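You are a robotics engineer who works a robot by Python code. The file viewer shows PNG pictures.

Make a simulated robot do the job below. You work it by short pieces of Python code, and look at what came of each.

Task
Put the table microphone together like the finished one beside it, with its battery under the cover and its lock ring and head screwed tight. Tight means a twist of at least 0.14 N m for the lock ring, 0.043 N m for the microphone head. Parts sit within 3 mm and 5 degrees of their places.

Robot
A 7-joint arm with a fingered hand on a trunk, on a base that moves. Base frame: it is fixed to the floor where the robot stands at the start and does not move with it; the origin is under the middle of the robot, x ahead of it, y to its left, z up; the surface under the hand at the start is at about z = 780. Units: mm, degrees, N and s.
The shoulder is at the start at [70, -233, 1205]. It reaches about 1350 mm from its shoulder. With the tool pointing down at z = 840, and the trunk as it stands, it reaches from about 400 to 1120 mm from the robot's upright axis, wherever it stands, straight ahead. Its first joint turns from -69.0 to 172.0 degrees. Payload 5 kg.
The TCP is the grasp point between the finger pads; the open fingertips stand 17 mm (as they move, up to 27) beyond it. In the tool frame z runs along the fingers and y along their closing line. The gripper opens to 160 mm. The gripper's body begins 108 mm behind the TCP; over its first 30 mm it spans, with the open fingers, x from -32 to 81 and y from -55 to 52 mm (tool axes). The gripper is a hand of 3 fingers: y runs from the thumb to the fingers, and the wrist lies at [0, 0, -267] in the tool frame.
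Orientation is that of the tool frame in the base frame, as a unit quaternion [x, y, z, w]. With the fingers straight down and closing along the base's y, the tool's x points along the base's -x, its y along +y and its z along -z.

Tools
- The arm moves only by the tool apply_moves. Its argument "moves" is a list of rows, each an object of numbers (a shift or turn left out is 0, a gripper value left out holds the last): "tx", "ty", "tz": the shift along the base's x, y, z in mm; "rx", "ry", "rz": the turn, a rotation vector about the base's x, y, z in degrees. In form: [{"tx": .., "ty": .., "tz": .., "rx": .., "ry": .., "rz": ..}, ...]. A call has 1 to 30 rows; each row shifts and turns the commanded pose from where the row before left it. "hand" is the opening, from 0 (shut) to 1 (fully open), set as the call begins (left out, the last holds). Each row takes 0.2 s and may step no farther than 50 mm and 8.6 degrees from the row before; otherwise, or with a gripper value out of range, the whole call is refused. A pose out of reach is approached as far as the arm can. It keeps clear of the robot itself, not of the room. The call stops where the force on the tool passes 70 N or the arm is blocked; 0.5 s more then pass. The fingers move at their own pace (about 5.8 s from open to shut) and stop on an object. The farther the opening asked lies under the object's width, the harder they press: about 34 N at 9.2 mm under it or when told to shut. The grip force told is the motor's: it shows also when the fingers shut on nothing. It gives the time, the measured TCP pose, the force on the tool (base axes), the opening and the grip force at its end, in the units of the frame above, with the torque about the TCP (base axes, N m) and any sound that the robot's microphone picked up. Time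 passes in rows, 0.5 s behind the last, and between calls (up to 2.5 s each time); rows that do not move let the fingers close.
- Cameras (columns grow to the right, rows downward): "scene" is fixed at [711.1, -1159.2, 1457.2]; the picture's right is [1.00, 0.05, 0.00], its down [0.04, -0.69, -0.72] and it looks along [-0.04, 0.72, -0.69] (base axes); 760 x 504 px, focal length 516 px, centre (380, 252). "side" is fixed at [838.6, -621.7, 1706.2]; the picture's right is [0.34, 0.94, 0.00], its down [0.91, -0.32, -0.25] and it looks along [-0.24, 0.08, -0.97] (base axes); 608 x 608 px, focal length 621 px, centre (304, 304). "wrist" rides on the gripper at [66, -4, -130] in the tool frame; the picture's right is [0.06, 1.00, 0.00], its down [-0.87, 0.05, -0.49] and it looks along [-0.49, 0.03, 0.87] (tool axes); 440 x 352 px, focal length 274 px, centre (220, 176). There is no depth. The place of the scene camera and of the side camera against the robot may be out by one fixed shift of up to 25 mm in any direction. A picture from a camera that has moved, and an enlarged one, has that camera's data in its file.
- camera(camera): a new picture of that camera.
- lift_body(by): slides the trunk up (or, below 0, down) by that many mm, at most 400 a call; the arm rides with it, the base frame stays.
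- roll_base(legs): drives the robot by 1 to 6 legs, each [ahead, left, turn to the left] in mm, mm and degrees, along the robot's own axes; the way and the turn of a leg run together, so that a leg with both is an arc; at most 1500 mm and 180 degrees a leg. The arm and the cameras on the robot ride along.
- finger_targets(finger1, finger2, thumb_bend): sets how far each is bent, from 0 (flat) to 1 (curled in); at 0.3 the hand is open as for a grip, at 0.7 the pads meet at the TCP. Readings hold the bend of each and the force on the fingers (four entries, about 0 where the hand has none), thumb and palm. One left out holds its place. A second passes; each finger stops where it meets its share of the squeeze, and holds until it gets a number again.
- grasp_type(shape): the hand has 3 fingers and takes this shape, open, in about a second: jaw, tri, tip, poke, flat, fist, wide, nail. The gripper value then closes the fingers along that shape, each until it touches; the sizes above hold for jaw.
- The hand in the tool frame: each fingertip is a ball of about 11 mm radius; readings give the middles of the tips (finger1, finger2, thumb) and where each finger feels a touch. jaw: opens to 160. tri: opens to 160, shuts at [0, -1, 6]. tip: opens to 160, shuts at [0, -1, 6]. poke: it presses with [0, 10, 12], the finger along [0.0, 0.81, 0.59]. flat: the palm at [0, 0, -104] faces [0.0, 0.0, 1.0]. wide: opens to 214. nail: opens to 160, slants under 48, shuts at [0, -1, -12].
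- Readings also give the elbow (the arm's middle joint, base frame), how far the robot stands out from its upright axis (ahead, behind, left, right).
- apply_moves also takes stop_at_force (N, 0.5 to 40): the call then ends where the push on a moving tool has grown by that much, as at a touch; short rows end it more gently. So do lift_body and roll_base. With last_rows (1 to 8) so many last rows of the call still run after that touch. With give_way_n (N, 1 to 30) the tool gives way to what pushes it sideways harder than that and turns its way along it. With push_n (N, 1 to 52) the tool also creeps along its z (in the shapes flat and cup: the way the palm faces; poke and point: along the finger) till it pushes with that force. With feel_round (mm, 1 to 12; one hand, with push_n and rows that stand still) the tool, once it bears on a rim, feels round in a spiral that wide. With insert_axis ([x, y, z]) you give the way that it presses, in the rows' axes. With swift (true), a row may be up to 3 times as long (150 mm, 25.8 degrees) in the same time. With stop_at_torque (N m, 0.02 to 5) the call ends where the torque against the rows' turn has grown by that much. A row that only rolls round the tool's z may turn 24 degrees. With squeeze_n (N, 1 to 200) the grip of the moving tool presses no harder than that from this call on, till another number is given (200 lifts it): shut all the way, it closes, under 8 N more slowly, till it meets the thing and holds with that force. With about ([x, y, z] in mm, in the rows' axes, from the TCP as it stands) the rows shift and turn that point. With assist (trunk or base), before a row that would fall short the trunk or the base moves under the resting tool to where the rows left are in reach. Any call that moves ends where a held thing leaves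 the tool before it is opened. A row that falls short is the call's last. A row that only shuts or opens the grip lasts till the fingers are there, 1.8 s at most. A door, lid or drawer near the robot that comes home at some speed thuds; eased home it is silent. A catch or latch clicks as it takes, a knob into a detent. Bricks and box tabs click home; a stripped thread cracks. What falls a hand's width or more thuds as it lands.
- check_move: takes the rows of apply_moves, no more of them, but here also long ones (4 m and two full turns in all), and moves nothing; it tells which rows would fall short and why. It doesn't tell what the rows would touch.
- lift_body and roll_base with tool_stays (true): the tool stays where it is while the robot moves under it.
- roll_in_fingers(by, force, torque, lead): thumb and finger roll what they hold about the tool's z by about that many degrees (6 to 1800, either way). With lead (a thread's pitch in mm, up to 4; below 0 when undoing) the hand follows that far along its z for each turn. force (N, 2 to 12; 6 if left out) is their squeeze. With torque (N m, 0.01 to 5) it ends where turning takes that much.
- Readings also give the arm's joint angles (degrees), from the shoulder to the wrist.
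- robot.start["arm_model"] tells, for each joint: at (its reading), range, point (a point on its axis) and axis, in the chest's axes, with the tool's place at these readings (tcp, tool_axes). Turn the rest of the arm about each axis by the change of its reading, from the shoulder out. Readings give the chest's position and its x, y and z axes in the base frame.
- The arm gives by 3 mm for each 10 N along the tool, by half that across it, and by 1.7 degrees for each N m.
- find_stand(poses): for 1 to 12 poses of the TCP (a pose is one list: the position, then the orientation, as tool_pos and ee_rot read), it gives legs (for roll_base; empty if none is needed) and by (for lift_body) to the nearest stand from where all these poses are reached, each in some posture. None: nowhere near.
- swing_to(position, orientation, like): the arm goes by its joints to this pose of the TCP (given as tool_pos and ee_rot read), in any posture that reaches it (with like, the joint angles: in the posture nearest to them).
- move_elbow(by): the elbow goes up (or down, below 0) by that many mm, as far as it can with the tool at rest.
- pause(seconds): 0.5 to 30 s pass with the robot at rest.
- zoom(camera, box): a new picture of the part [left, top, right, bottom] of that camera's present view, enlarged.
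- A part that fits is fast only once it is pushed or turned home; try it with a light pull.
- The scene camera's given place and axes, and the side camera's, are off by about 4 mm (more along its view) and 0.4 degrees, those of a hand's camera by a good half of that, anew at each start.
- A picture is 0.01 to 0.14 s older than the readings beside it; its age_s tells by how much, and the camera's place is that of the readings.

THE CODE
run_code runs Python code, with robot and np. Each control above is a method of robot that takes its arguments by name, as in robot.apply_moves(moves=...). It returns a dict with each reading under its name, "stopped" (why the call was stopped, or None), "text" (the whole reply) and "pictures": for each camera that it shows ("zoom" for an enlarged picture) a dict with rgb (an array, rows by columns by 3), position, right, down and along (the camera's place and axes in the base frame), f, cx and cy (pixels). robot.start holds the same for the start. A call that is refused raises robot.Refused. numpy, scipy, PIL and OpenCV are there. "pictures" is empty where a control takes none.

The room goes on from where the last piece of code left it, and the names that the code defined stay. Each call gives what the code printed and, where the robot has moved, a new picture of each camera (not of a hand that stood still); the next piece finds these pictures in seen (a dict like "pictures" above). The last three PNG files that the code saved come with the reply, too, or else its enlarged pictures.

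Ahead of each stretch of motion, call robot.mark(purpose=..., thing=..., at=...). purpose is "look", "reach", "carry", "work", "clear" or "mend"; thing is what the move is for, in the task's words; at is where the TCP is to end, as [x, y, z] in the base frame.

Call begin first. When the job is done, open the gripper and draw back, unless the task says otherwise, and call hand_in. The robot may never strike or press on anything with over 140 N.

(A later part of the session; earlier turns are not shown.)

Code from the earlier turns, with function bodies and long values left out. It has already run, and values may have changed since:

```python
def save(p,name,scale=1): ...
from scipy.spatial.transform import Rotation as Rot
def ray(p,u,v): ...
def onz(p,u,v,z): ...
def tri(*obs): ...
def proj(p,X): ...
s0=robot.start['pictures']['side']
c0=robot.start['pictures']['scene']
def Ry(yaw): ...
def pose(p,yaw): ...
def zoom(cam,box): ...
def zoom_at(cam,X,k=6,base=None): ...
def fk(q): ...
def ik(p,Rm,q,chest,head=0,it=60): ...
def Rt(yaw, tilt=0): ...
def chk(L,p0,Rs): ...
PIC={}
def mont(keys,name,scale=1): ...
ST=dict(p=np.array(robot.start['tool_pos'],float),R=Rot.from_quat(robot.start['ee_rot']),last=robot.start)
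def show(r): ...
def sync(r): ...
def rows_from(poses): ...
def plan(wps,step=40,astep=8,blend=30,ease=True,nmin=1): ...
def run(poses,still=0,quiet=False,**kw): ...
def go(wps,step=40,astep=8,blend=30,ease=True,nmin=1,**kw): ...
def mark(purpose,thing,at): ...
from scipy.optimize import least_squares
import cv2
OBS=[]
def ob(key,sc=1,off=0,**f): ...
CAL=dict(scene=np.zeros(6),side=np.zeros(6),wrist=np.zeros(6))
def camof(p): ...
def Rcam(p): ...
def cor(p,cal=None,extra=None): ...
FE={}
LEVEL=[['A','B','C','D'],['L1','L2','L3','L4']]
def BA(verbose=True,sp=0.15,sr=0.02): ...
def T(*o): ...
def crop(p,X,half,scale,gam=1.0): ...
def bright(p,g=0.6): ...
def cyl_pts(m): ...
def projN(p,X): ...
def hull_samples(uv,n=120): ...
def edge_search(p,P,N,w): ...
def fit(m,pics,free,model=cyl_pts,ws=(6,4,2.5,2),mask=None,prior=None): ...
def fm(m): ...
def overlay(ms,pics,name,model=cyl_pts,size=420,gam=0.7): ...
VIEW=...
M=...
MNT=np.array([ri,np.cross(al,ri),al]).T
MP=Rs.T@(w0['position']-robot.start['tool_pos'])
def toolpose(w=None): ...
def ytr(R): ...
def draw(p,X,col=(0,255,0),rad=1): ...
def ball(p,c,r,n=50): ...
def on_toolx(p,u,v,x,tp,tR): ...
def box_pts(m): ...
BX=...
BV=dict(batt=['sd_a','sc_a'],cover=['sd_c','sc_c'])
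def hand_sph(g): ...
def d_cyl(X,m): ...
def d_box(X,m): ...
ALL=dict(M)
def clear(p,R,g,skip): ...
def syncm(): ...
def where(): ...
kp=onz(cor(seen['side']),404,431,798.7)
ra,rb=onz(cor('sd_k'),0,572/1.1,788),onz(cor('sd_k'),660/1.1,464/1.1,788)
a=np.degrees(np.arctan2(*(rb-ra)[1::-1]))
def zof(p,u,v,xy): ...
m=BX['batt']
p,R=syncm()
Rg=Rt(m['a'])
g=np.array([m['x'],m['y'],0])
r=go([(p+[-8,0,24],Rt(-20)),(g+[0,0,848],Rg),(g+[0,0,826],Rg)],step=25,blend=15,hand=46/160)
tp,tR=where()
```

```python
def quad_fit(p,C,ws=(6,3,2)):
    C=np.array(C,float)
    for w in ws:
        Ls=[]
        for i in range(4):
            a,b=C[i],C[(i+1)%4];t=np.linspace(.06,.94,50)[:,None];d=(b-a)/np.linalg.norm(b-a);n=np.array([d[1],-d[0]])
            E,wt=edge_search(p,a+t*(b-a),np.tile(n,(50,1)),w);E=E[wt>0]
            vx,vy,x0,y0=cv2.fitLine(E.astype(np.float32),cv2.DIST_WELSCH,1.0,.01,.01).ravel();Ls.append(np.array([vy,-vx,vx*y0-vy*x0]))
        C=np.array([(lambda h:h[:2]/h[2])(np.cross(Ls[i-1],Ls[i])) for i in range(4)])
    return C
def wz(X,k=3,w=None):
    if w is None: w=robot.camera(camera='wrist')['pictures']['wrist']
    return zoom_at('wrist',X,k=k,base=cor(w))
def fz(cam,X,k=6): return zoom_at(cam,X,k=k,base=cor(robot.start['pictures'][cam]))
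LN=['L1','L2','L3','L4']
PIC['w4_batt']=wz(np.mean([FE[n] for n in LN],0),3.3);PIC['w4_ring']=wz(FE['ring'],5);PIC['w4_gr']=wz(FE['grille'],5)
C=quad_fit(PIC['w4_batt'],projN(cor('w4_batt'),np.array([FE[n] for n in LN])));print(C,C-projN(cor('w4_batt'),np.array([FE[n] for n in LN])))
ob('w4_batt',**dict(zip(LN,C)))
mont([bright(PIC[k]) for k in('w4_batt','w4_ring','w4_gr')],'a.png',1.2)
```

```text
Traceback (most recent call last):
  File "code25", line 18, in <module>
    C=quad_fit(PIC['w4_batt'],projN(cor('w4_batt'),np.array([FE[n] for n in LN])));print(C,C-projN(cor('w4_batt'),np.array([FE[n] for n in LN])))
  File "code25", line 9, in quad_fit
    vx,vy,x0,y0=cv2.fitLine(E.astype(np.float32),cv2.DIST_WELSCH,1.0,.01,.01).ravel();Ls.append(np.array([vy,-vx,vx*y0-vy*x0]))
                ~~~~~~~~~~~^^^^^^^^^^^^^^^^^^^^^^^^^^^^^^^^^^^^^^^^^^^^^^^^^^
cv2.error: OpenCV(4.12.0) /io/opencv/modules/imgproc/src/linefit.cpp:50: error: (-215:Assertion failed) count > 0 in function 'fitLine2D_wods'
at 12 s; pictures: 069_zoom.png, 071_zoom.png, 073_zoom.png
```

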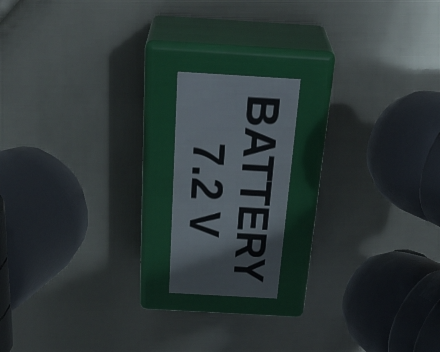

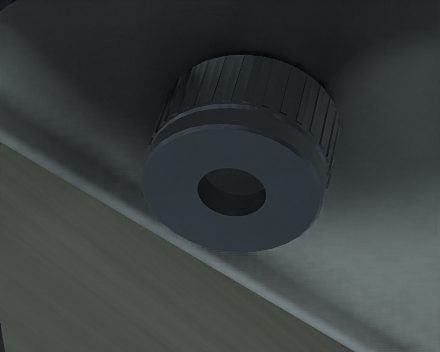

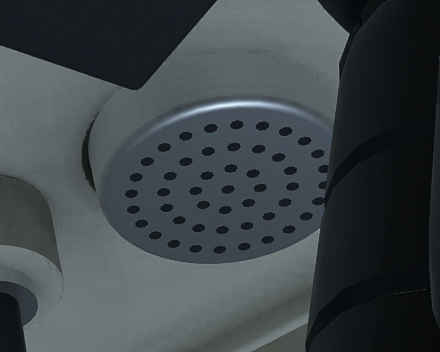

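```python
C=quad_fit(PIC['w4_batt'],[(300,79),(277,298),(169,292),(177,71)],ws=(3,2));print(C,C-projN(cor('w4_batt'),np.array([FE[n] for n in LN])))
print(proj(cor('w4_ring'),FE['ring']),proj(cor('w4_gr'),FE['grille']))
ob('w4_batt',**dict(zip(LN,C)));ob('w4_ring',ring=(231.5,192.5));ob('w4_gr',grille=(227.7,189.3))
BA()
```

```text
[[300.88  79.07]
 [277.12 298.74]
 [168.86 292.84]
 [177.33  71.3 ]] [[12.   18.58]
 [ 9.5  15.78]
 [ 9.74 15.14]
 [12.09 18.16]]
[220.14 176.25] [220.25 175.86]
rms px 0.46460529631937786 {'scene': array([ 9.21,  7.53,  7.21, -0.12,  0.26, -0.16]), 'side': array([ 4.05, 13.73, 10.67, -0.18, -0.29, -0.5 ]), 'wrist': array([ 0.82, -2.14, -5.16, -0.28,  0.  , -0.05])} sd wrist [0.3  1.61 2.87 0.06 0.05 0.06] shift [ 10.26   0.41 -11.18]
  big ('w0_batt', 'L4', 135.0, 175.0) [ 0.49 -2.12]
[[ 0.18  0.1   0.24  0.02 -0.05  0.02]
 [-0.18  0.04 -0.08  0.01  0.03 -0.01]
 [-0.24 -1.85 -0.44 -0.02  0.02  0.01]
 [ 0.75  0.29  0.15  0.01 -0.01 -0.  ]
 [-0.09 -0.04 -0.    0.01  0.   -0.01]]
A [ 764.78 -814.79  817.53] +- [0.24 0.23 3.3 ]
B [ 784.51 -761.66  817.5 ] +- [0.22 0.24 3.29]
C [ 816.99 -773.6   817.5 ] +- [0.23 0.26 3.29]
D [ 797.34 -826.78  817.52] +- [0.26 0.25 3.3 ]
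L1 [ 707.84 -550.83  803.37] +- [0.21 0.24 3.28]
L2 [ 747.13 -527.04  803.39] +- [0.22 0.26 3.28]
L3 [ 758.6  -545.84  803.37] +- [0.21 0.25 3.28]
L4 [ 719.21 -569.66  803.38] +- [0.2  0.23 3.28]
grille [ 814.09 -395.74  794.67] +- [0.34 0.43 3.3 ]
ring [ 853.61 -537.95  800.51] +- [0.25 0.3  3.29]
socket [ 757.13 -885.23  831.62] +- [0.3  0.26 3.3 ]
talk [ 706.56 -825.82  826.05] +- [0.25 0.22 3.3 ]
vol [ 689.84 -870.74  826.98] +- [0.29 0.24 3.3 ]
at 12 s; pictures: none, as the robot has not moved
```

```python
OBS[:]=[o for o in OBS if not(o[0]=='w0_batt' and o[1]=='L4')]
BA(sp=0.7,sr=0.1)
print('pocket',np.linalg.norm(FE['A']-FE['B']),np.linalg.norm(FE['A']-FE['D']),'label',np.linalg.norm(FE['L1']-FE['L2']),np.linalg.norm(FE['L1']-FE['L4']),np.linalg.norm((FE['talk']-FE['vol'])[:2]))
```

```text
rms px 0.34829904037040815 {'scene': array([ 8.72,  7.87,  6.9 , -0.09,  0.27, -0.04]), 'side': array([ 1.8 , 13.73,  9.98, -0.15, -0.12, -0.44]), 'wrist': array([ 0.51, -2.12, -5.23, -0.17,  0.02,  0.07])} sd wrist [0.59 1.63 2.94 0.09 0.09 0.11] shift [  9.74  -1.23 -10.58]
[[ 0.28  0.16  0.5   0.05 -0.04  0.03]
 [-0.4  -0.08 -0.46 -0.02  0.08 -0.08]
 [-0.49 -1.22 -0.65 -0.03  0.01  0.1 ]
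 [ 0.78  0.86  0.55  0.04 -0.05 -0.06]
 [-0.13  0.12  0.07  0.01 -0.01 -0.02]]
A [ 764.1  -814.67  816.76] +- [0.69 0.65 3.39]
B [ 783.95 -761.55  816.74] +- [0.64 0.62 3.38]
C [ 816.44 -773.57  816.73] +- [0.68 0.64 3.39]
D [ 796.67 -826.74  816.74] +- [0.72 0.68 3.39]
L1 [ 707.45 -550.29  802.77] +- [0.59 0.61 3.36]
L2 [ 746.92 -526.5   802.78] +- [0.59 0.64 3.36]
L3 [ 758.38 -545.38  802.77] +- [0.58 0.62 3.36]
L4 [ 718.81 -569.21  802.77] +- [0.57 0.59 3.36]
grille [ 814.13 -394.83  793.64] +- [0.76 0.9  3.39]
ring [ 853.54 -537.6   799.69] +- [0.65 0.69 3.37]
socket [ 756.33 -885.18  830.82] +- [0.78 0.73 3.4 ]
talk [ 705.82 -825.61  825.36] +- [0.69 0.65 3.38]
vol [ 688.99 -870.53  826.2 ] +- [0.75 0.71 3.4 ]
pocket 56.712442854365996 34.73687092882938 label 46.087368213371825 22.068148359906303 47.970397576934516
at 12 s; pictures: none, as the robot has not moved
```

```python
FL=782.7;TOP=816.75
for k in M:
    M[k]['z']=FL;M[k]['y']+=1.5 if k!='knob' else 1.2
    M[k]=fit(M[k],VIEW[k],['x','y'],ws=(8,5,3,2));print(k,fm(M[k]))
for k in BX:
    BX[k]['z']=FL;BX[k]['y']+=1.5
    BX[k]=fit(BX[k],BV[k],['x','y','a']+(['l','w','h'] if k=='cover' else []),model=box_pts,ws=(6,4,3,2));print(k,fm(BX[k]))
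ALL.update(M);ALL.update(BX)
ST['p']=np.array([732.9,-548.9,827.4]);ST['R']=tR
m=BX['batt'];Rg=Rt(m['a'])
r=go([((m['x'],m['y'],807.4),Rg)],step=8)
r=run([],still=4,hand=0,squeeze_n=25)
```

```text
knob {'x': 855.25, 'y': -474.96, 'z': 782.7, 'r': 10.42, 'h': 17.01, 'f': 1, 'inl': 0.99, 'med': 0.23}
red {'x': 691.75, 'y': -485.29, 'z': 782.7, 'r': 11.92, 'h': 12.85, 'f': 1, 'inl': 0.99, 'med': 0.26}
head {'x': 665.83, 'y': -572.68, 'z': 782.7, 'r': 8.99, 'h': 36.24, 'f': 2, 'inl': 0.93, 'med': 0.32}
ring {'x': 853.59, 'y': -537.83, 'z': 782.7, 'r': 14.55, 'h': 18.18, 'f': 0.5, 'inl': 0.93, 'med': 0.49}
grille {'x': 814.41, 'y': -395.98, 'z': 782.7, 'r': 23.85, 'h': 11.17, 'f': 2, 'inl': 0.82, 'med': 0.76}
blue {'x': 732.32, 'y': -399.87, 'z': 782.7, 'r': 15.94, 'h': 36.62, 'f': 9.08, 'inl': 1.0, 'med': 0.25}
batt {'x': 732.95, 'y': -548.05, 'z': 782.7, 'l': 55.89, 'w': 33.93, 'h': 20.08, 'a': 32.11, 'f': 1.5, 'inl': 0.98, 'med': 0.56}
cover {'x': 784.9, 'y': -466.84, 'z': 782.7, 'l': 62.14, 'w': 35.31, 'h': 16.98, 'a': 107.18, 'f': 1.2, 'inl': 0.43, 'med': 0.63}
pos [734.6, -547.6, 807.3] yaw,tilt,roll [31.94 -0.25 -0.05] cmd [ 732.95 -548.05  807.4 ] {'stopped': None, 'time_s': 13.2, 'wrist_force': [0.1, -0.1, -0.2], 'torque': [-0.02, -0.01, 0.03], 'finger_gap': 45.8, 'finger_force': 0.2, 'shape': 'jaw', 'bend': [0.58, 0.59, 0.59], 'finger forces': [0.0, 0.0, 0.1, 0.0, 0.0, 0.1], 'fingertips': [[15.0, 33.9, 5.7], [-15.1, 33.2, 5.4], [0.4, -35.0, 5.0]], 'joint angles': [-48.5, 136.1, 13.5, 100.2, -42.0, 20.7, 13.7], "joints allow a turn about the tool's z of": [170.0, -190.0]}
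pos [734.6, -547.8, 807.2] yaw,tilt,roll [31.94 -0.25 -0.05] cmd [ 732.95 -548.05  807.4 ] {'stopped': None, 'time_s': 15.0, 'wrist_force': [-0.2, -0.9, 0.4], 'mean force': [0.12, 0.17, 0.08], 'torque': [0.0, -0.02, -0.01], 'finger_gap': 30.2, 'finger_force': 24.9, 'shape': 'jaw', 'bend': [0.63, 0.63, 0.63], 'finger forces': [11.3, 11.8, 0.0, 0.0, 23.3, 0.0], 'fingertips': [[14.8, 26.8, 5.6], [-14.8, 24.6, 5.8], [0.1, -24.8, 4.0]], 'touch': [[15.0, 17.3, 5.9], [-14.9, 16.9, 5.6], [-0.2, -15.0, 3.5]], 'joint angles': [-48.5, 136.1, 13.5, 100.3, -42.0, 20.7, 13.7], "joints allow a turn about the tool's z of": [170.0, -190.0]}
at 15 s; pictures: scene, wrist, side
```

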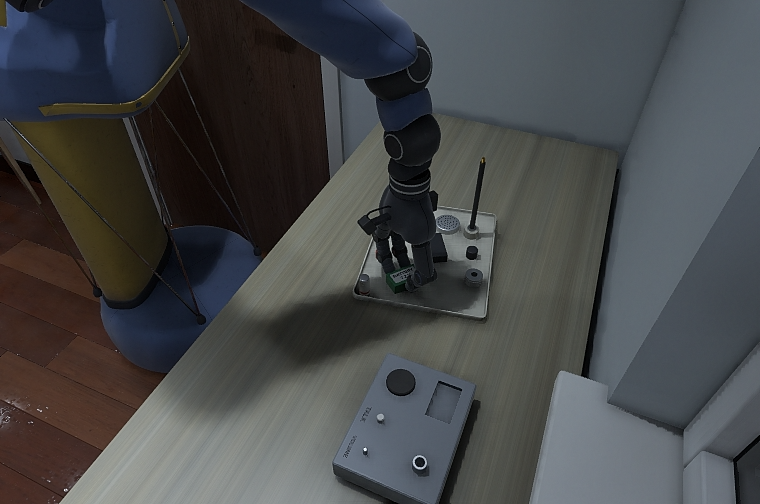

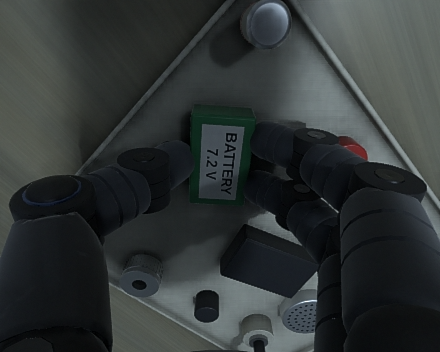

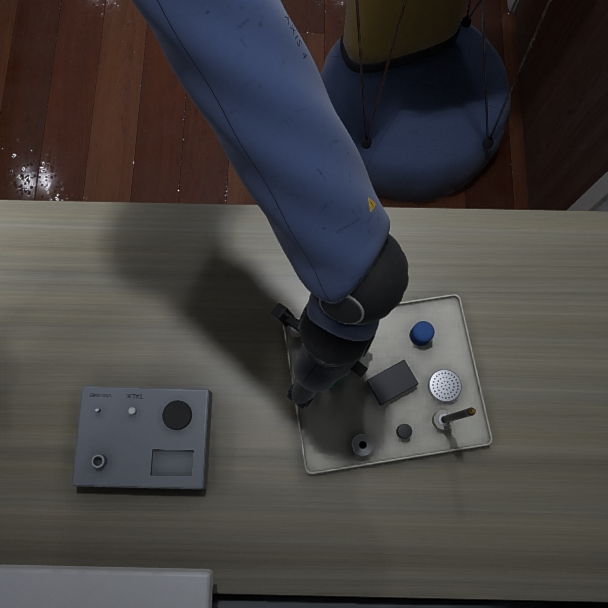

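```python
def fit(m,pics,free,model=cyl_pts,ws=(6,4,2.5,2),mask=None,prior=None):
    m=dict(m);pics=[cor(p) if isinstance(p,str) else p for p in pics]
    for w in ws:
        data=[]
        for i,p in enumerate(pics):
            P,N=hull_samples(projN(p,model(m)));E,wt=edge_search(p,P,N,w)
            if mask: wt=wt*mask(i,P,N)
            data.append((p,E,N,wt))
        x0=np.array([m.get(k,0) for k in free],float)
        def res(x):
            mm=dict(m);mm.update(zip(free,x0+x));X=model(mm)
            r=[wt*((projN(p,X)@N.T).max(0)-(E*N).sum(1)) for p,E,N,wt in data]
            if prior: r.append(np.array([(mm[k]-a)/b for k,(a,b) in prior.items()]))
            return np.concatenate(r+[x*0.01])
        s=least_squares(res,x0*0,loss='soft_l1',f_scale=0.5);s=least_squares(res,s.x,loss='cauchy',f_scale=0.8);m.update(zip(free,map(float,x0+s.x)))
    f_=s.fun[:-len(free)]
    m['inl']=round(float(np.mean([(wt>0).mean() for p,E,N,wt in data])),2);m['med']=float(np.median(abs(f_[f_!=0])))
    return m
BX['cover']=fit(dict(x=784.9,y=-466.5,z=FL,l=63,w=40.6,h=16.5,a=100.2,f=1.2),['sd_c','sc_c','sd_b','sc_b'],['x','y','z','a','l','w','h'],model=box_pts,ws=(5,3,2,2));print(fm(BX['cover']));ALL.update(BX)
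def in_tool(p):
    # the corrected wrist picture, with its camera given in the tool frame
    tp,tR=toolpose(p);q=cor(p);Ri=tR.inv()
    q.update(position=Ri.apply(q['position']-tp),right=Ri.apply(q['right']),down=Ri.apply(q['down']),along=Ri.apply(q['along']));return q
def at_pose(p,tp,tR):
    q=in_tool(p);q.update(position=tR.apply(q['position'])+tp,right=tR.apply(q['right']),down=tR.apply(q['down']),along=tR.apply(q['along']));return q
LB=np.array([[-23.03,11.03,0],[23.03,11.03,0],[23.03,-11.03,0],[-23.03,-11.03,0]])
def label_pose(q,c,R,ws=(14,6,3,2)):
    C=quad_fit(q,projN(q,R.apply(LB)+c),ws)
    s=least_squares(lambda x:(projN(q,(Rot.from_rotvec(x[3:],degrees=True)*R).apply(LB)+c+x[:3])-C).ravel(),np.zeros(6))
    return c+s.x[:3],Rot.from_rotvec(s.x[3:],degrees=True)*R,abs(s.fun).max()
PIC['w5']=wz(ST['p']-[0,0,5],3)
c,Rb,e=label_pose(at_pose(PIC['w5'],ST['p'],ST['R']),ST['p']+[-.5,.8,-4.6],Rot.from_euler('z',31.5,degrees=True))
print(c,Rb.as_euler('ZYX',degrees=True),e)
cT=ST['R'].inv().apply(c-ST['p']);RT=ST['R'].inv()*Rb;print(cT)
PC=np.mean([FE[k] for k in 'ABCD'],0);d=FE['B']-FE['A']+FE['C']-FE['D'];PA=np.degrees(np.arctan2(d[1],d[0]));d2=FE['talk']-FE['vol'];print(PC,PA,np.degrees(np.arctan2(d2[1],d2[0])))
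assert e<1 and abs(Rb.as_euler('ZYX',degrees=True)[1:]).max()<3
Rp=Rt(PA-180-(Rb.as_euler('ZYX',degrees=True)[0]-ytr(ST['R'])[0]));pp=PC+[0,0,20.1+5]-Rp.apply(cT)
mark('carry','battery',pp-[0,0,12])
r=go([(ST['p']+[0,0,70],ST['R']),(pp+[0,0,35],Rp),(pp,Rp)],step=30,blend=30)
```

```text
{'x': 784.96, 'y': -466.33, 'z': 781.35, 'l': 63.04, 'w': 38.97, 'h': 18.23, 'a': 102.58, 'f': 1.2, 'inl': 0.8, 'med': 0.61}
[ 731.91 -547.83  805.37] [31.07  0.21 -0.97] 0.05856973471864535
[0.77 0.75 2.03]
[ 790.29 -794.14  816.74] 69.55954539823598 69.46889542122497
pos [789.6, -795.3, 842.0] yaw,tilt,roll [-109.38   -0.23   -0.12] cmd [ 789.33 -794.61  843.88] {'stopped': None, 'time_s': 20.2, 'wrist_force': [-0.5, 0.1, -0.4], 'torque': [-0.01, 0.01, -0.02], 'finger_gap': 30.2, 'finger_force': 24.9, 'shape': 'jaw', 'bend': [0.63, 0.63, 0.63], 'finger forces': [11.4, 11.9, 0.0, 0.0, 23.1, 0.0], 'fingertips': [[14.8, 26.8, 5.6], [-14.8, 24.6, 5.8], [0.1, -24.8, 4.0]], 'touch': [[15.1, 17.7, 5.5], [-15.9, 17.1, 6.3], [0.2, -16.7, 3.6]], 'joint angles': [-59.7, 125.7, 28.7, 66.0, -62.8, 29.6, 119.1], "joints allow a turn about the tool's z of": [60.0, -330.0]}
at 20 s; pictures: scene, wrist, side, 078_zoom.png
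```

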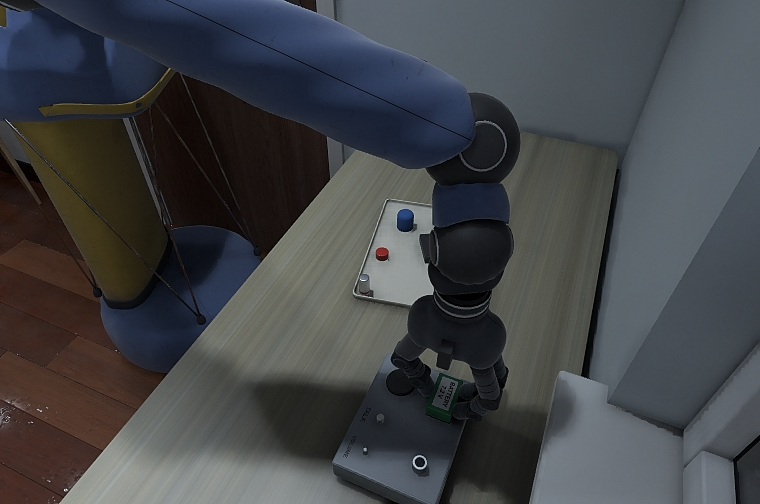

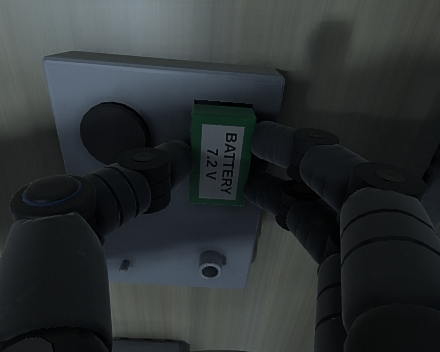

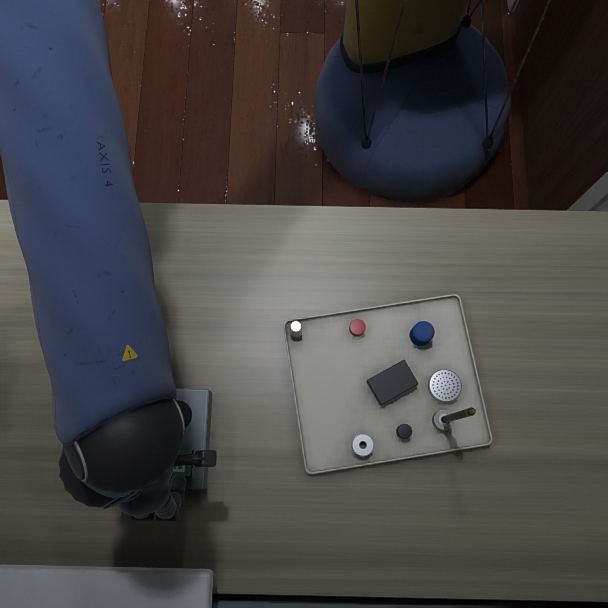

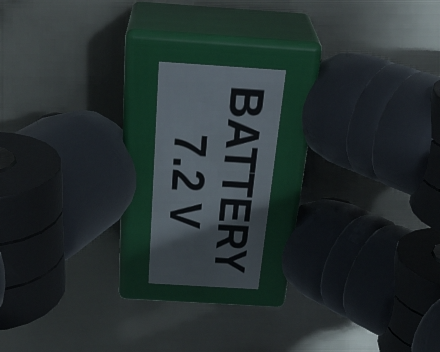

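```python
w=seen['wrist'];print(where())
PIC['w6_b']=wz(ST['p']-[0,0,12],2.6,w);PIC['w6_s']=wz((FE['socket']+FE['vol'])/2,3,w);PIC['s6']=fz('scene',ST['p']-[8,25,15])
q=at_pose(PIC['w6_b'],ST['p'],ST['R'])
c,Rb,e=label_pose(q,ST['p']+ST['R'].apply(cT),ST['R']*RT,ws=(6,3,2));print(c,Rb.as_euler('ZYX',degrees=True),e,ST['R'].inv().apply(c-ST['p']))
ALLF=np.array([FE[k] for k in('A','B','C','D','socket','talk','vol')])
mont([draw(bright(q,.5),ALLF),draw(bright(at_pose(PIC['w6_s'],ST['p'],ST['R']),.5),ALLF)],'a.png',1.8)
mont([draw(draw(bright(cor('s6'),.5),ALLF),Rb.apply(LB)+c,(255,0,0))],'b.png',1.8)
```

```text
settled [ 789.32 -796.11  843.86] [-109.26   -0.04    0.05]
(array([ 789.32, -796.11,  843.86]), Rotation.from_matrix(array([[ 0.33,  0.94,  0.  ],
                            [ 0.94, -0.33,  0.  ],
                            [ 0.  ,  0.  , -1.  ]])))
[ 790.32 -794.17  841.75] [-110.45    0.12   -0.94] 0.09650284188924729 [0.74 0.78 2.12]
at 20 s; pictures: a.png, b.png
```

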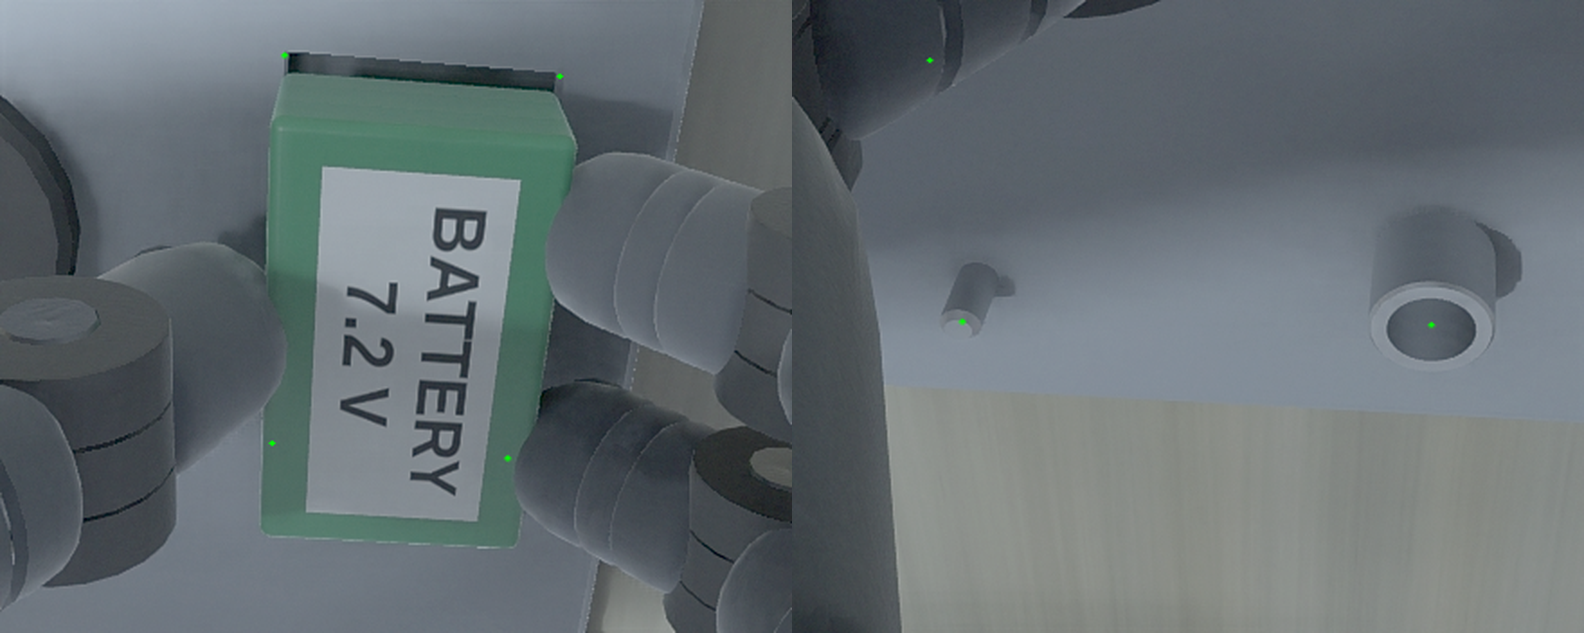

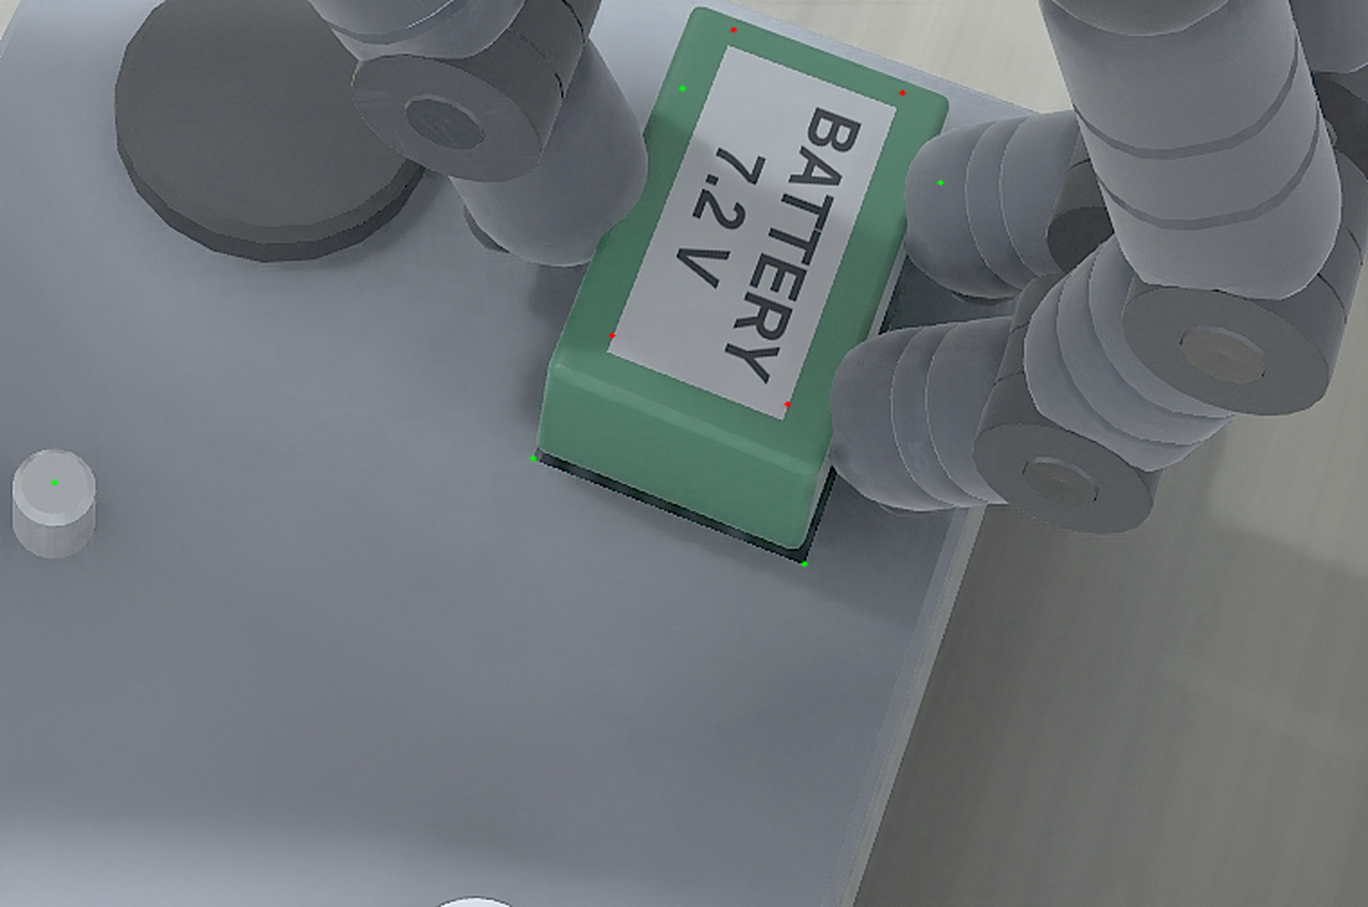

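```python
def projN(p,X):
    d=np.atleast_2d(X)-p['position'];w=d@p['along'];x=(d@p['right'])/w;y=(d@p['down'])/w
    s=(1+p.get('fs',0))*(1+p.get('k1',0)*np.minimum(x*x+y*y,1.5))
    return np.c_[p['cx']+p['f']*x*s,p['cy']+p['f']*y*s]
def proj(p,X): return projN(p,np.array(X,float))[0]
def ray(p,u,v):
    xd=np.array([u-p['cx'],v-p['cy']])/p['f']/(1+p.get('fs',0));x=xd.copy()
    for _ in range(8): x=xd/(1+p.get('k1',0)*(x@x))
    d=p['along']+p['right']*x[0]+p['down']*x[1];return np.array(p['position'],float),d/np.linalg.norm(d)
def cor(p,cal=None,extra=None):
    if isinstance(p,str): p=PIC[p]
    c=(cal or CAL)[camof(p)];M=Rcam(p)
    pos=p['position']+M@c[:3];M2=M@Rot.from_rotvec(c[3:6],degrees=True).as_matrix()
    if extra is not None:
        tp=p['position']-M@MNT.T@MP;E=Rot.from_rotvec(extra[3:],degrees=True).as_matrix()
        pos=tp+E@(pos-tp)+extra[:3];M2=E@M2
    q=dict(p);q.update(position=pos,right=M2[:,0],down=M2[:,1],along=M2[:,2],fs=c[6]/100,k1=c[7]/100);return q
for k in CAL: CAL[k]=np.r_[CAL[k][:6],0,0]
HN=['H1','H2','H3','H4']
C=quad_fit(q,projN(q,Rb.apply(LB)+c),(3,2));ob('w6_b',**dict(zip(HN,C)))
C=quad_fit(PIC['s6'],np.array([(897,107),(783,420),(607,351),(728,45)])/1.8,(3,2));ob('s6',**dict(zip(HN,C)))
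ob('w6_b',sc=1.8,B=(287,52),C=(560,72.5));ob('w6_s',sc=1.8,off=792,socket=(1431.5,329.5),vol=(958.5,328.5));ob('s6',sc=1.8,A=(534,459.5),D=(806,564.5),talk=(54.5,483.5))
C=quad_fit(PIC['w5'],[(287,70),(260,290),(149,283),(159,62)],(3,2));ob('w5',**dict(zip(['G1','G2','G3','G4'],C)))
def BA(verbose=True,sp=0.7,sr=0.12,sf=2,sk=5):
    names=sorted({o[1] for o in OBS if len({tuple(PIC[x[0]]['position']) for x in OBS if x[1]==o[1]})>1})
    obs=[o for o in OBS if o[1] in names];keys=sorted({o[0] for o in obs});views=[]
    for o in obs:
        t=tuple(PIC[o[0]]['position'])
        if camof(PIC[o[0]])=='wrist' and t not in views: views.append(t)
    X0=[FE.get(n,tri(*[(cor(k),u,v) for k,m,u,v in obs if m==n])[0]) for n in names]
    nb=27+6*len(views)
    x0=np.r_[CAL['scene'],CAL['side'],CAL['wrist'],np.zeros(3+6*len(views)),np.ravel(X0)]
    Ms,Md=Rcam(c0),Rcam(s0)
    idx={k:([names.index(o[1]) for o in obs if o[0]==k],np.array([o[2:] for o in obs if o[0]==k])) for k in keys}
    def res(dx):
        x=x0+dx;cal=dict(scene=x[:8],side=x[8:16],wrist=x[16:24]);sh=x[24:27];E=x[27:nb].reshape(-1,6);XX=x[nb:].reshape(-1,3);X=dict(zip(names,XX))
        r=[((projN(cor(k,cal,E[views.index(tuple(PIC[k]['position']))] if camof(PIC[k])=='wrist' else None),XX[idx[k][0]])-idx[k][1])/0.4).ravel() for k in keys]
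        r+=[(x[:3]-Ms.T@sh)/[3,3,6],(x[8:11]-Md.T@sh)/[3,3,6],x[3:6]/0.3,x[11:14]/0.3,x[16:19]/[1.6,1.6,3],x[19:22]/0.18,x[[6,14,22]]/sf,x[[7,15,23]]/sk,sh/15,(E/[sp,sp,sp,sr,sr,sr]).ravel()]
        for g in LEVEL:
            z=np.array([X[n][2] for n in g if n in X]);r.append((z-z.mean())/0.05)
        return np.concatenate(r)
    s=least_squares(res,x0*0,loss='soft_l1',f_scale=2);x=x0+s.x
    sd=np.sqrt(np.diag(np.linalg.inv(s.jac.T@s.jac)))
    CAL.update(scene=x[:8],side=x[8:16],wrist=x[16:24]);FE.update(zip(names,x[nb:].reshape(-1,3)))
    e=s.fun[:2*len(obs)].reshape(-1,2)*0.4
    print('cost',s.cost,'rms px',np.sqrt((e**2).mean()),CAL,'sd',sd[:24].reshape(3,8),'shift',x[24:27])
    for o,ee in zip([o for k in keys for o in obs if o[0]==k],e):
        if np.linalg.norm(ee)>1.2: print('  big',o,ee)
    print(x[27:nb].reshape(-1,6))
    if verbose:
        for i,n in enumerate(names): print(n,FE[n],'+-',sd[nb+3*i:nb+3*i+3])
BA()
dd=lambda a,b:round(float(np.linalg.norm(FE[a]-FE[b])),2)
print(dd('A','B'),dd('A','D'),dd('L1','L2'),dd('L1','L4'),dd('H1','H2'),dd('H1','H4'),dd('H3','H4'),dd('H2','H3'))
```

```text
cost 68.7900297682072 rms px 0.3287788152663195 {'scene': array([ 8.68,  8.29,  1.13, -0.07,  0.27,  0.02,  0.55,  2.1 ]), 'side': array([ 3.07, 14.36,  5.64, -0.1 , -0.22, -0.41,  0.35,  1.15]), 'wrist': array([ 0.23, -2.03, -4.7 , -0.1 ,  0.01,  0.12, -0.03, -0.44])} sd [[1.4  2.59 5.09 0.08 0.1  0.11 0.55 1.46]
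 [2.44 2.79 7.32 0.17 0.16 0.11 0.77 0.75]
 [0.54 1.58 2.85 0.08 0.09 0.11 0.31 0.36]] shift [10.63 -2.1  -8.38]
[[ 0.49  0.04  0.74  0.09 -0.06  0.07]
 [-0.34 -0.3  -0.57 -0.12  0.13 -0.07]
 [ 0.07 -0.08  0.34  0.02 -0.01  0.  ]
 [ 0.9   0.88  0.65 -0.   -0.   -0.08]
 [-0.88 -1.2  -0.49  0.   -0.06  0.13]
 [-0.24  0.55 -0.62  0.11 -0.13 -0.09]]
A [ 763.89 -815.03  816.6 ] +- [0.53 0.58 3.23]
B [ 783.83 -761.91  816.54] +- [0.5  0.54 3.23]
C [ 816.23 -773.89  816.55] +- [0.54 0.58 3.23]
D [ 796.47 -827.06  816.57] +- [0.56 0.63 3.23]
H1 [ 808.06 -777.83  839.57] +- [0.53 0.59 3.22]
H2 [ 791.94 -821.1   839.61] +- [0.55 0.62 3.22]
H3 [ 771.2  -813.43  839.88] +- [0.54 0.59 3.22]
H4 [ 787.29 -770.1   839.82] +- [0.51 0.56 3.22]
L1 [ 707.36 -550.49  802.73] +- [0.52 0.57 3.22]
L2 [ 746.87 -526.74  802.75] +- [0.56 0.6  3.22]
L3 [ 758.32 -545.62  802.73] +- [0.54 0.58 3.22]
L4 [ 718.73 -569.42  802.73] +- [0.51 0.54 3.22]
grille [ 814.06 -395.11  793.7 ] +- [0.79 0.91 3.25]
ring [ 853.48 -537.87  799.61] +- [0.65 0.64 3.23]
socket [ 756.04 -885.43  830.75] +- [0.61 0.7  3.23]
talk [ 705.57 -825.97  825.26] +- [0.53 0.57 3.23]
vol [ 688.72 -870.82  826.31] +- [0.59 0.64 3.23]
56.74 34.73 46.1 22.08 46.17 22.16 46.22 22.11
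at 20 s; pictures: none, as the robot has not moved
```

```python
PC=np.mean([FE[k] for k in 'ABCD'],0);Hc=np.mean([FE[k] for k in HN],0);TOP=PC[2];FL=782.65
ST['p']=np.array([789.08,-795.56,843.24])
d=PC-Hc;d[2]=0;ax=np.array([np.cos(np.radians(69.5)),np.sin(np.radians(69.5)),0])
Rl=Rot.from_rotvec(-0.7*ax,degrees=True);print(d,Rl.apply(FE['H4']-FE['H1']))
Rn=Rl*ST['R'];p0=ST['p']+d
poses=[(p0+[0,0,-0.5],Rn),(p0+[0,0,-1],Rn)]+[(p0+[0,0,-z],Rn) for z in np.arange(2,14.1,1.5)]
r=run(poses,stop_at_force=6)
```

```text
[0.48 1.14 0.  ] [-20.77   7.73  -0.02]
pos [790.3, -793.6, 842.0] yaw,tilt,roll [-109.38   -0.4     0.42] cmd [ 790.3 -793.6  842. ] {'stopped': "stopped in row 5: the force on the tool changed by as much as was asked; the commanded pose now lies on the row's line, as far along as the tool got", 'time_s': 21.7, 'wrist_force': [-0.3, 1.4, -1.1], 'torque': [0.01, 0.0, -0.01], 'finger_gap': 30.3, 'finger_force': 25.1, 'shape': 'jaw', 'bend': [0.63, 0.63, 0.63], 'finger forces': [11.5, 12.5, 0.1, 0.0, 23.9, 0.0], 'fingertips': [[14.8, 26.8, 5.6], [-14.8, 24.6, 5.8], [0.1, -24.8, 4.0]], 'touch': [[14.9, 18.1, 5.7], [-15.7, 17.5, 5.7], [0.3, -16.2, 4.3]], 'joint angles': [-59.4, 125.7, 27.8, 66.5, -61.5, 29.7, 119.8], "joints allow a turn about the tool's z of": [50.0, -330.0], 'stopped in row 5': "the force on the tool changed by as much as was asked; the commanded pose now lies on the row's line, as far along as the tool got"}
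at 22 s; pictures: scene, wrist, side
```

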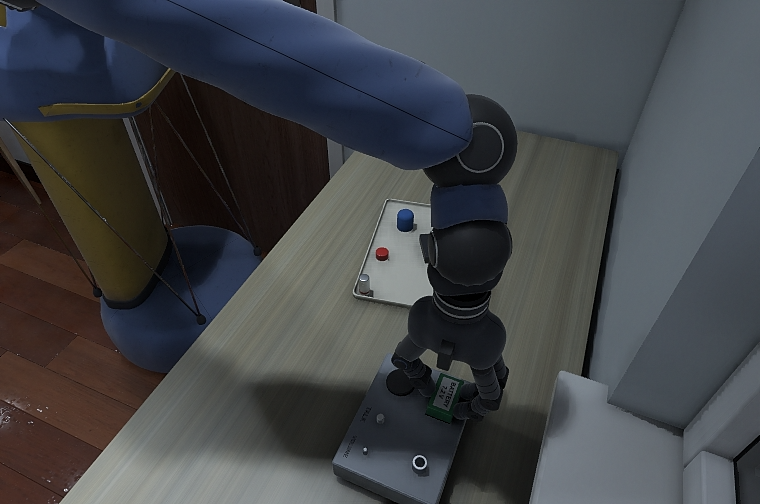

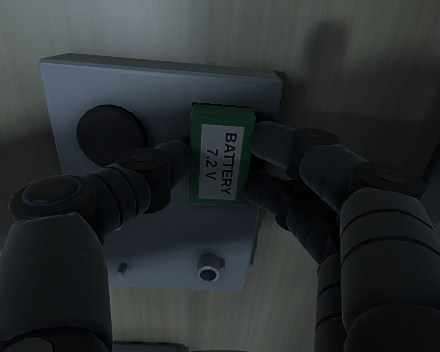

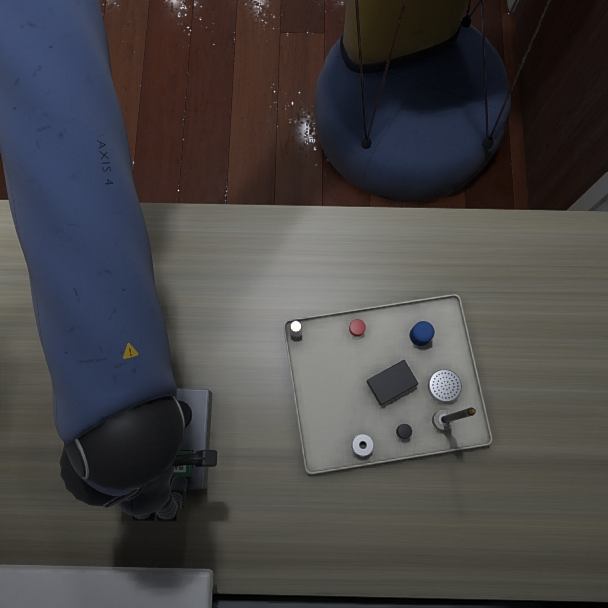

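```python
w=seen['wrist'];where()
PIC['w7_b']=wz(ST['p']-[0,0,12],2.6,w);PIC['w7_s']=wz((FE['socket']+FE['vol'])/2,3,w);PIC['s7']=fz('scene',ST['p']-[8,25,15])
PIC['w7_e']=wz((FE['B']+FE['C'])/2,5.5,w)
q=cor('w7_b');tp,tR=toolpose(w)
c,Rb,e=label_pose(q,tp+tR.apply(cT),tR*RT,ws=(6,3,2));print(c,Rb.as_euler('ZYX',degrees=True),e,tR.inv().apply(c-tp))
JN=['J1','J2','J3','J4']
ob('w7_b',**dict(zip(JN,quad_fit(q,projN(q,Rb.apply(LB)+c),(3,2)))))
C0=projN(cor('s7'),np.array([FE[k] for k in HN])+[.5,1.1,-2]);C=quad_fit(PIC['s7'],C0,(8,3,2));print(C-C0);ob('s7',**dict(zip(JN,C)))
mont([bright(PIC['w7_e'],.5),bright(PIC['w7_s'],.5)],'a.png',1.8)
mont([bright(PIC['s7'],.5)],'b.png',1.8)
```

```text
settled [ 790.91 -794.1   840.97] [-109.3    -0.31    0.44]
[ 791.42 -793.63  838.52] [-110.4     0.35   -0.55] 0.10203771205289058 [0.6  0.31 2.46]
[[2.92 0.35]
 [3.69 0.81]
 [3.75 1.19]
 [3.15 0.91]]
at 22 s; pictures: a.png, b.png
```

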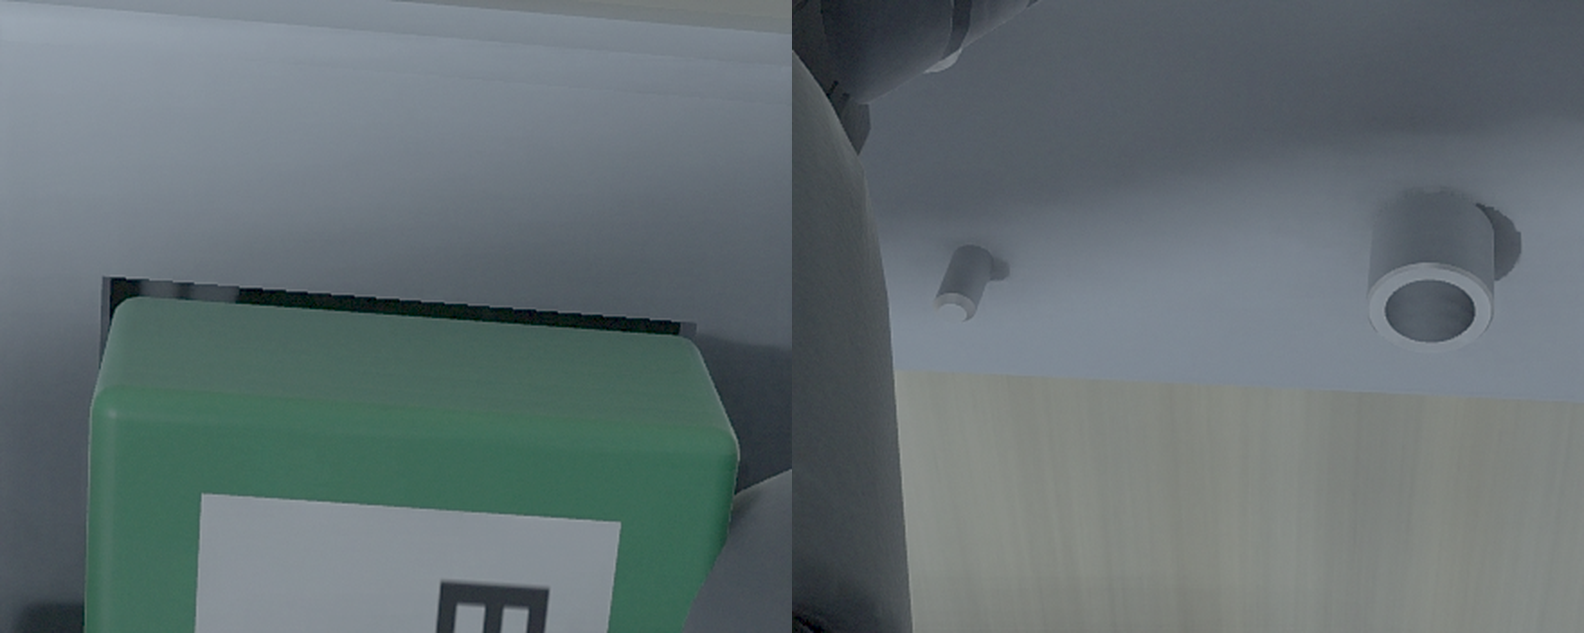

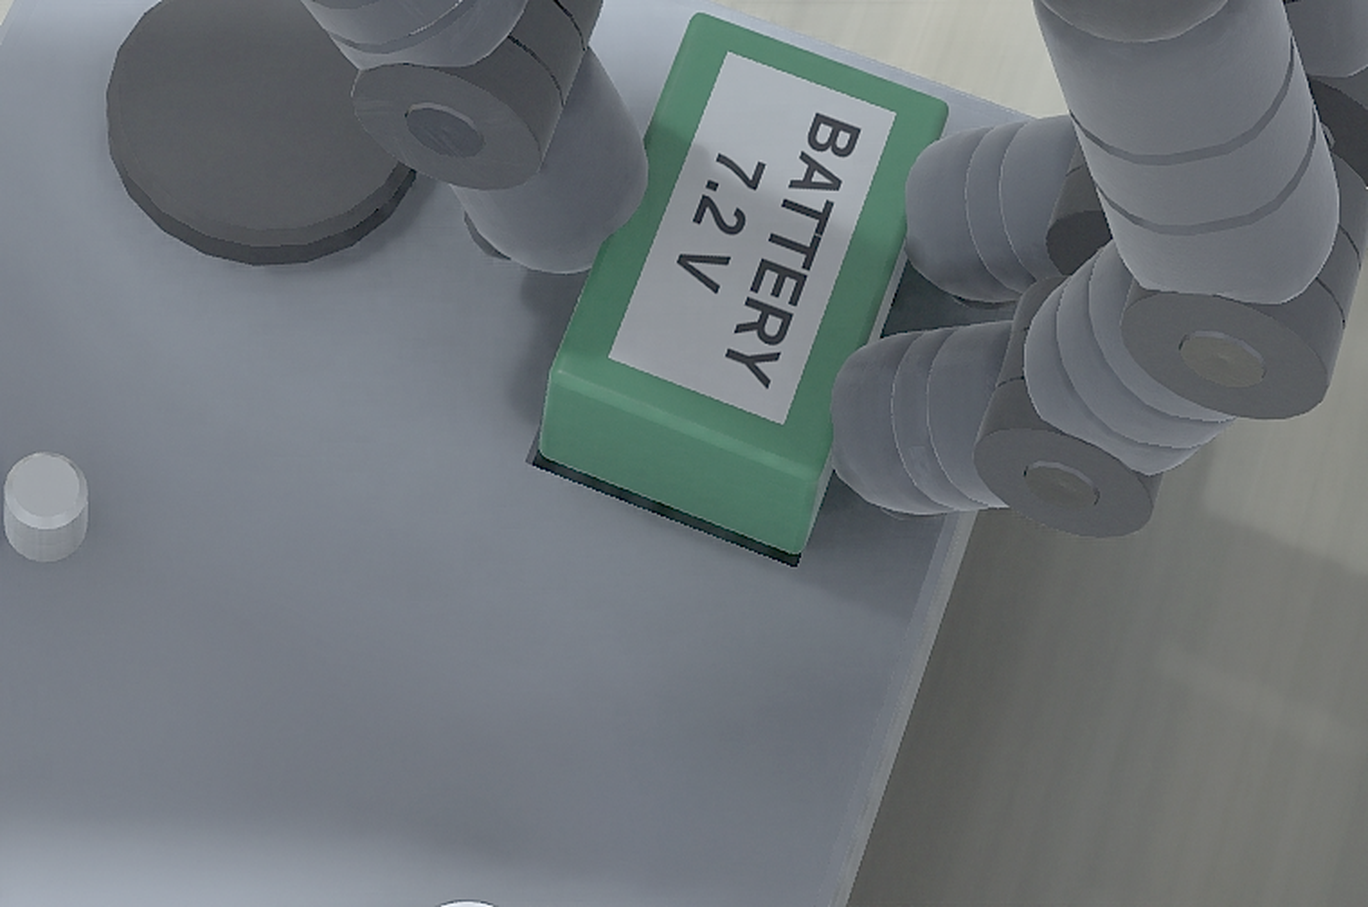

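```python
def locate(obs,sp=0.8,sr=0.15):
    f=lambda x:np.concatenate([(proj(cor(k,None,x),FE[n])-(u,v))/0.4 for k,n,u,v in obs]+[x/[sp,sp,sp,sr,sr,sr]])
    s=least_squares(f,np.zeros(6),loss='soft_l1',f_scale=2);print('locate',s.x,'res',s.fun[:-6]*.4);return s.x
ob('w7_e',sc=1.8,B=(103,276),C=(697,323.5));ob('w7_s',sc=1.8,off=792,socket=(1430,310.5),vol=(952,312))
E=locate([o for o in OBS if o[0] in('w7_e','w7_s')])
J=np.array([tri(*[(cor(k,None,E if k[0]=='w' else None),u,v) for k,m,u,v in OBS if m==n])[0] for n in JN]);print(J,J.mean(0)-PC,tp+E[:3])
print(proj(cor('s7'),FE['A'])*1.8,proj(cor('s7'),FE['D'])*1.8)
```

```text
locate [-0.56 -0.92 -0.6  -0.34  0.03  0.09] res [ 0.48  0.71 -0.39 -0.97 -0.09  0.74 -0.08 -0.36]
[[ 809.19 -776.85  837.67]
 [ 793.19 -820.13  837.6 ]
 [ 772.5  -812.49  837.76]
 [ 788.48 -769.2   837.82]] [ 0.74 -0.2  21.15] [ 790.35 -795.02  840.38]
[525.46 462.24] [796.82 567.49]
at 22 s; pictures: none, as the robot has not moved
```

```python
ST['p']=tp+E[:3];Rn=ST['R'];p0=ST['p']+[-0.74,0.2,0]
poses=[(p0,Rn),(p0,Rn)]+[(p0+[0,0,-z],Rn) for z in np.arange(1,11.1,1.25)]
r=run(poses,stop_at_force=6)
```

```text
pos [790.2, -794.5, 841.3] yaw,tilt,roll [-109.28   -0.31    0.36] cmd [ 790.2 -794.5  841.3] {'stopped': "stopped in row 3: the force on the tool changed by as much as was asked; the commanded pose now lies on the row's line, as far along as the tool got", 'time_s': 22.9, 'wrist_force': [-2.0, 1.3, 0.4], 'torque': [0.03, 0.01, 0.0], 'finger_gap': 30.3, 'finger_force': 24.9, 'shape': 'jaw', 'bend': [0.63, 0.63, 0.63], 'finger forces': [11.1, 12.0, 0.0, 0.0, 25.0, 0.0], 'fingertips': [[15.8, 24.6, 6.2], [-14.8, 24.6, 5.8], [0.1, -24.8, 4.0]], 'touch': [[15.2, 18.1, 5.4], [-15.0, 17.0, 6.1], [-0.1, -16.8, 4.1]], 'joint angles': [-59.4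, 125.7, 27.8, 66.5, -61.5, 29.7, 119.8], "joints allow a turn about the tool's z of": [50.0, -330.0], 'stopped in row 3': "the force on the tool changed by as much as was asked; the commanded pose now lies on the row's line, as far along as the tool got"}
at 23 s; pictures: scene, wrist, side
```

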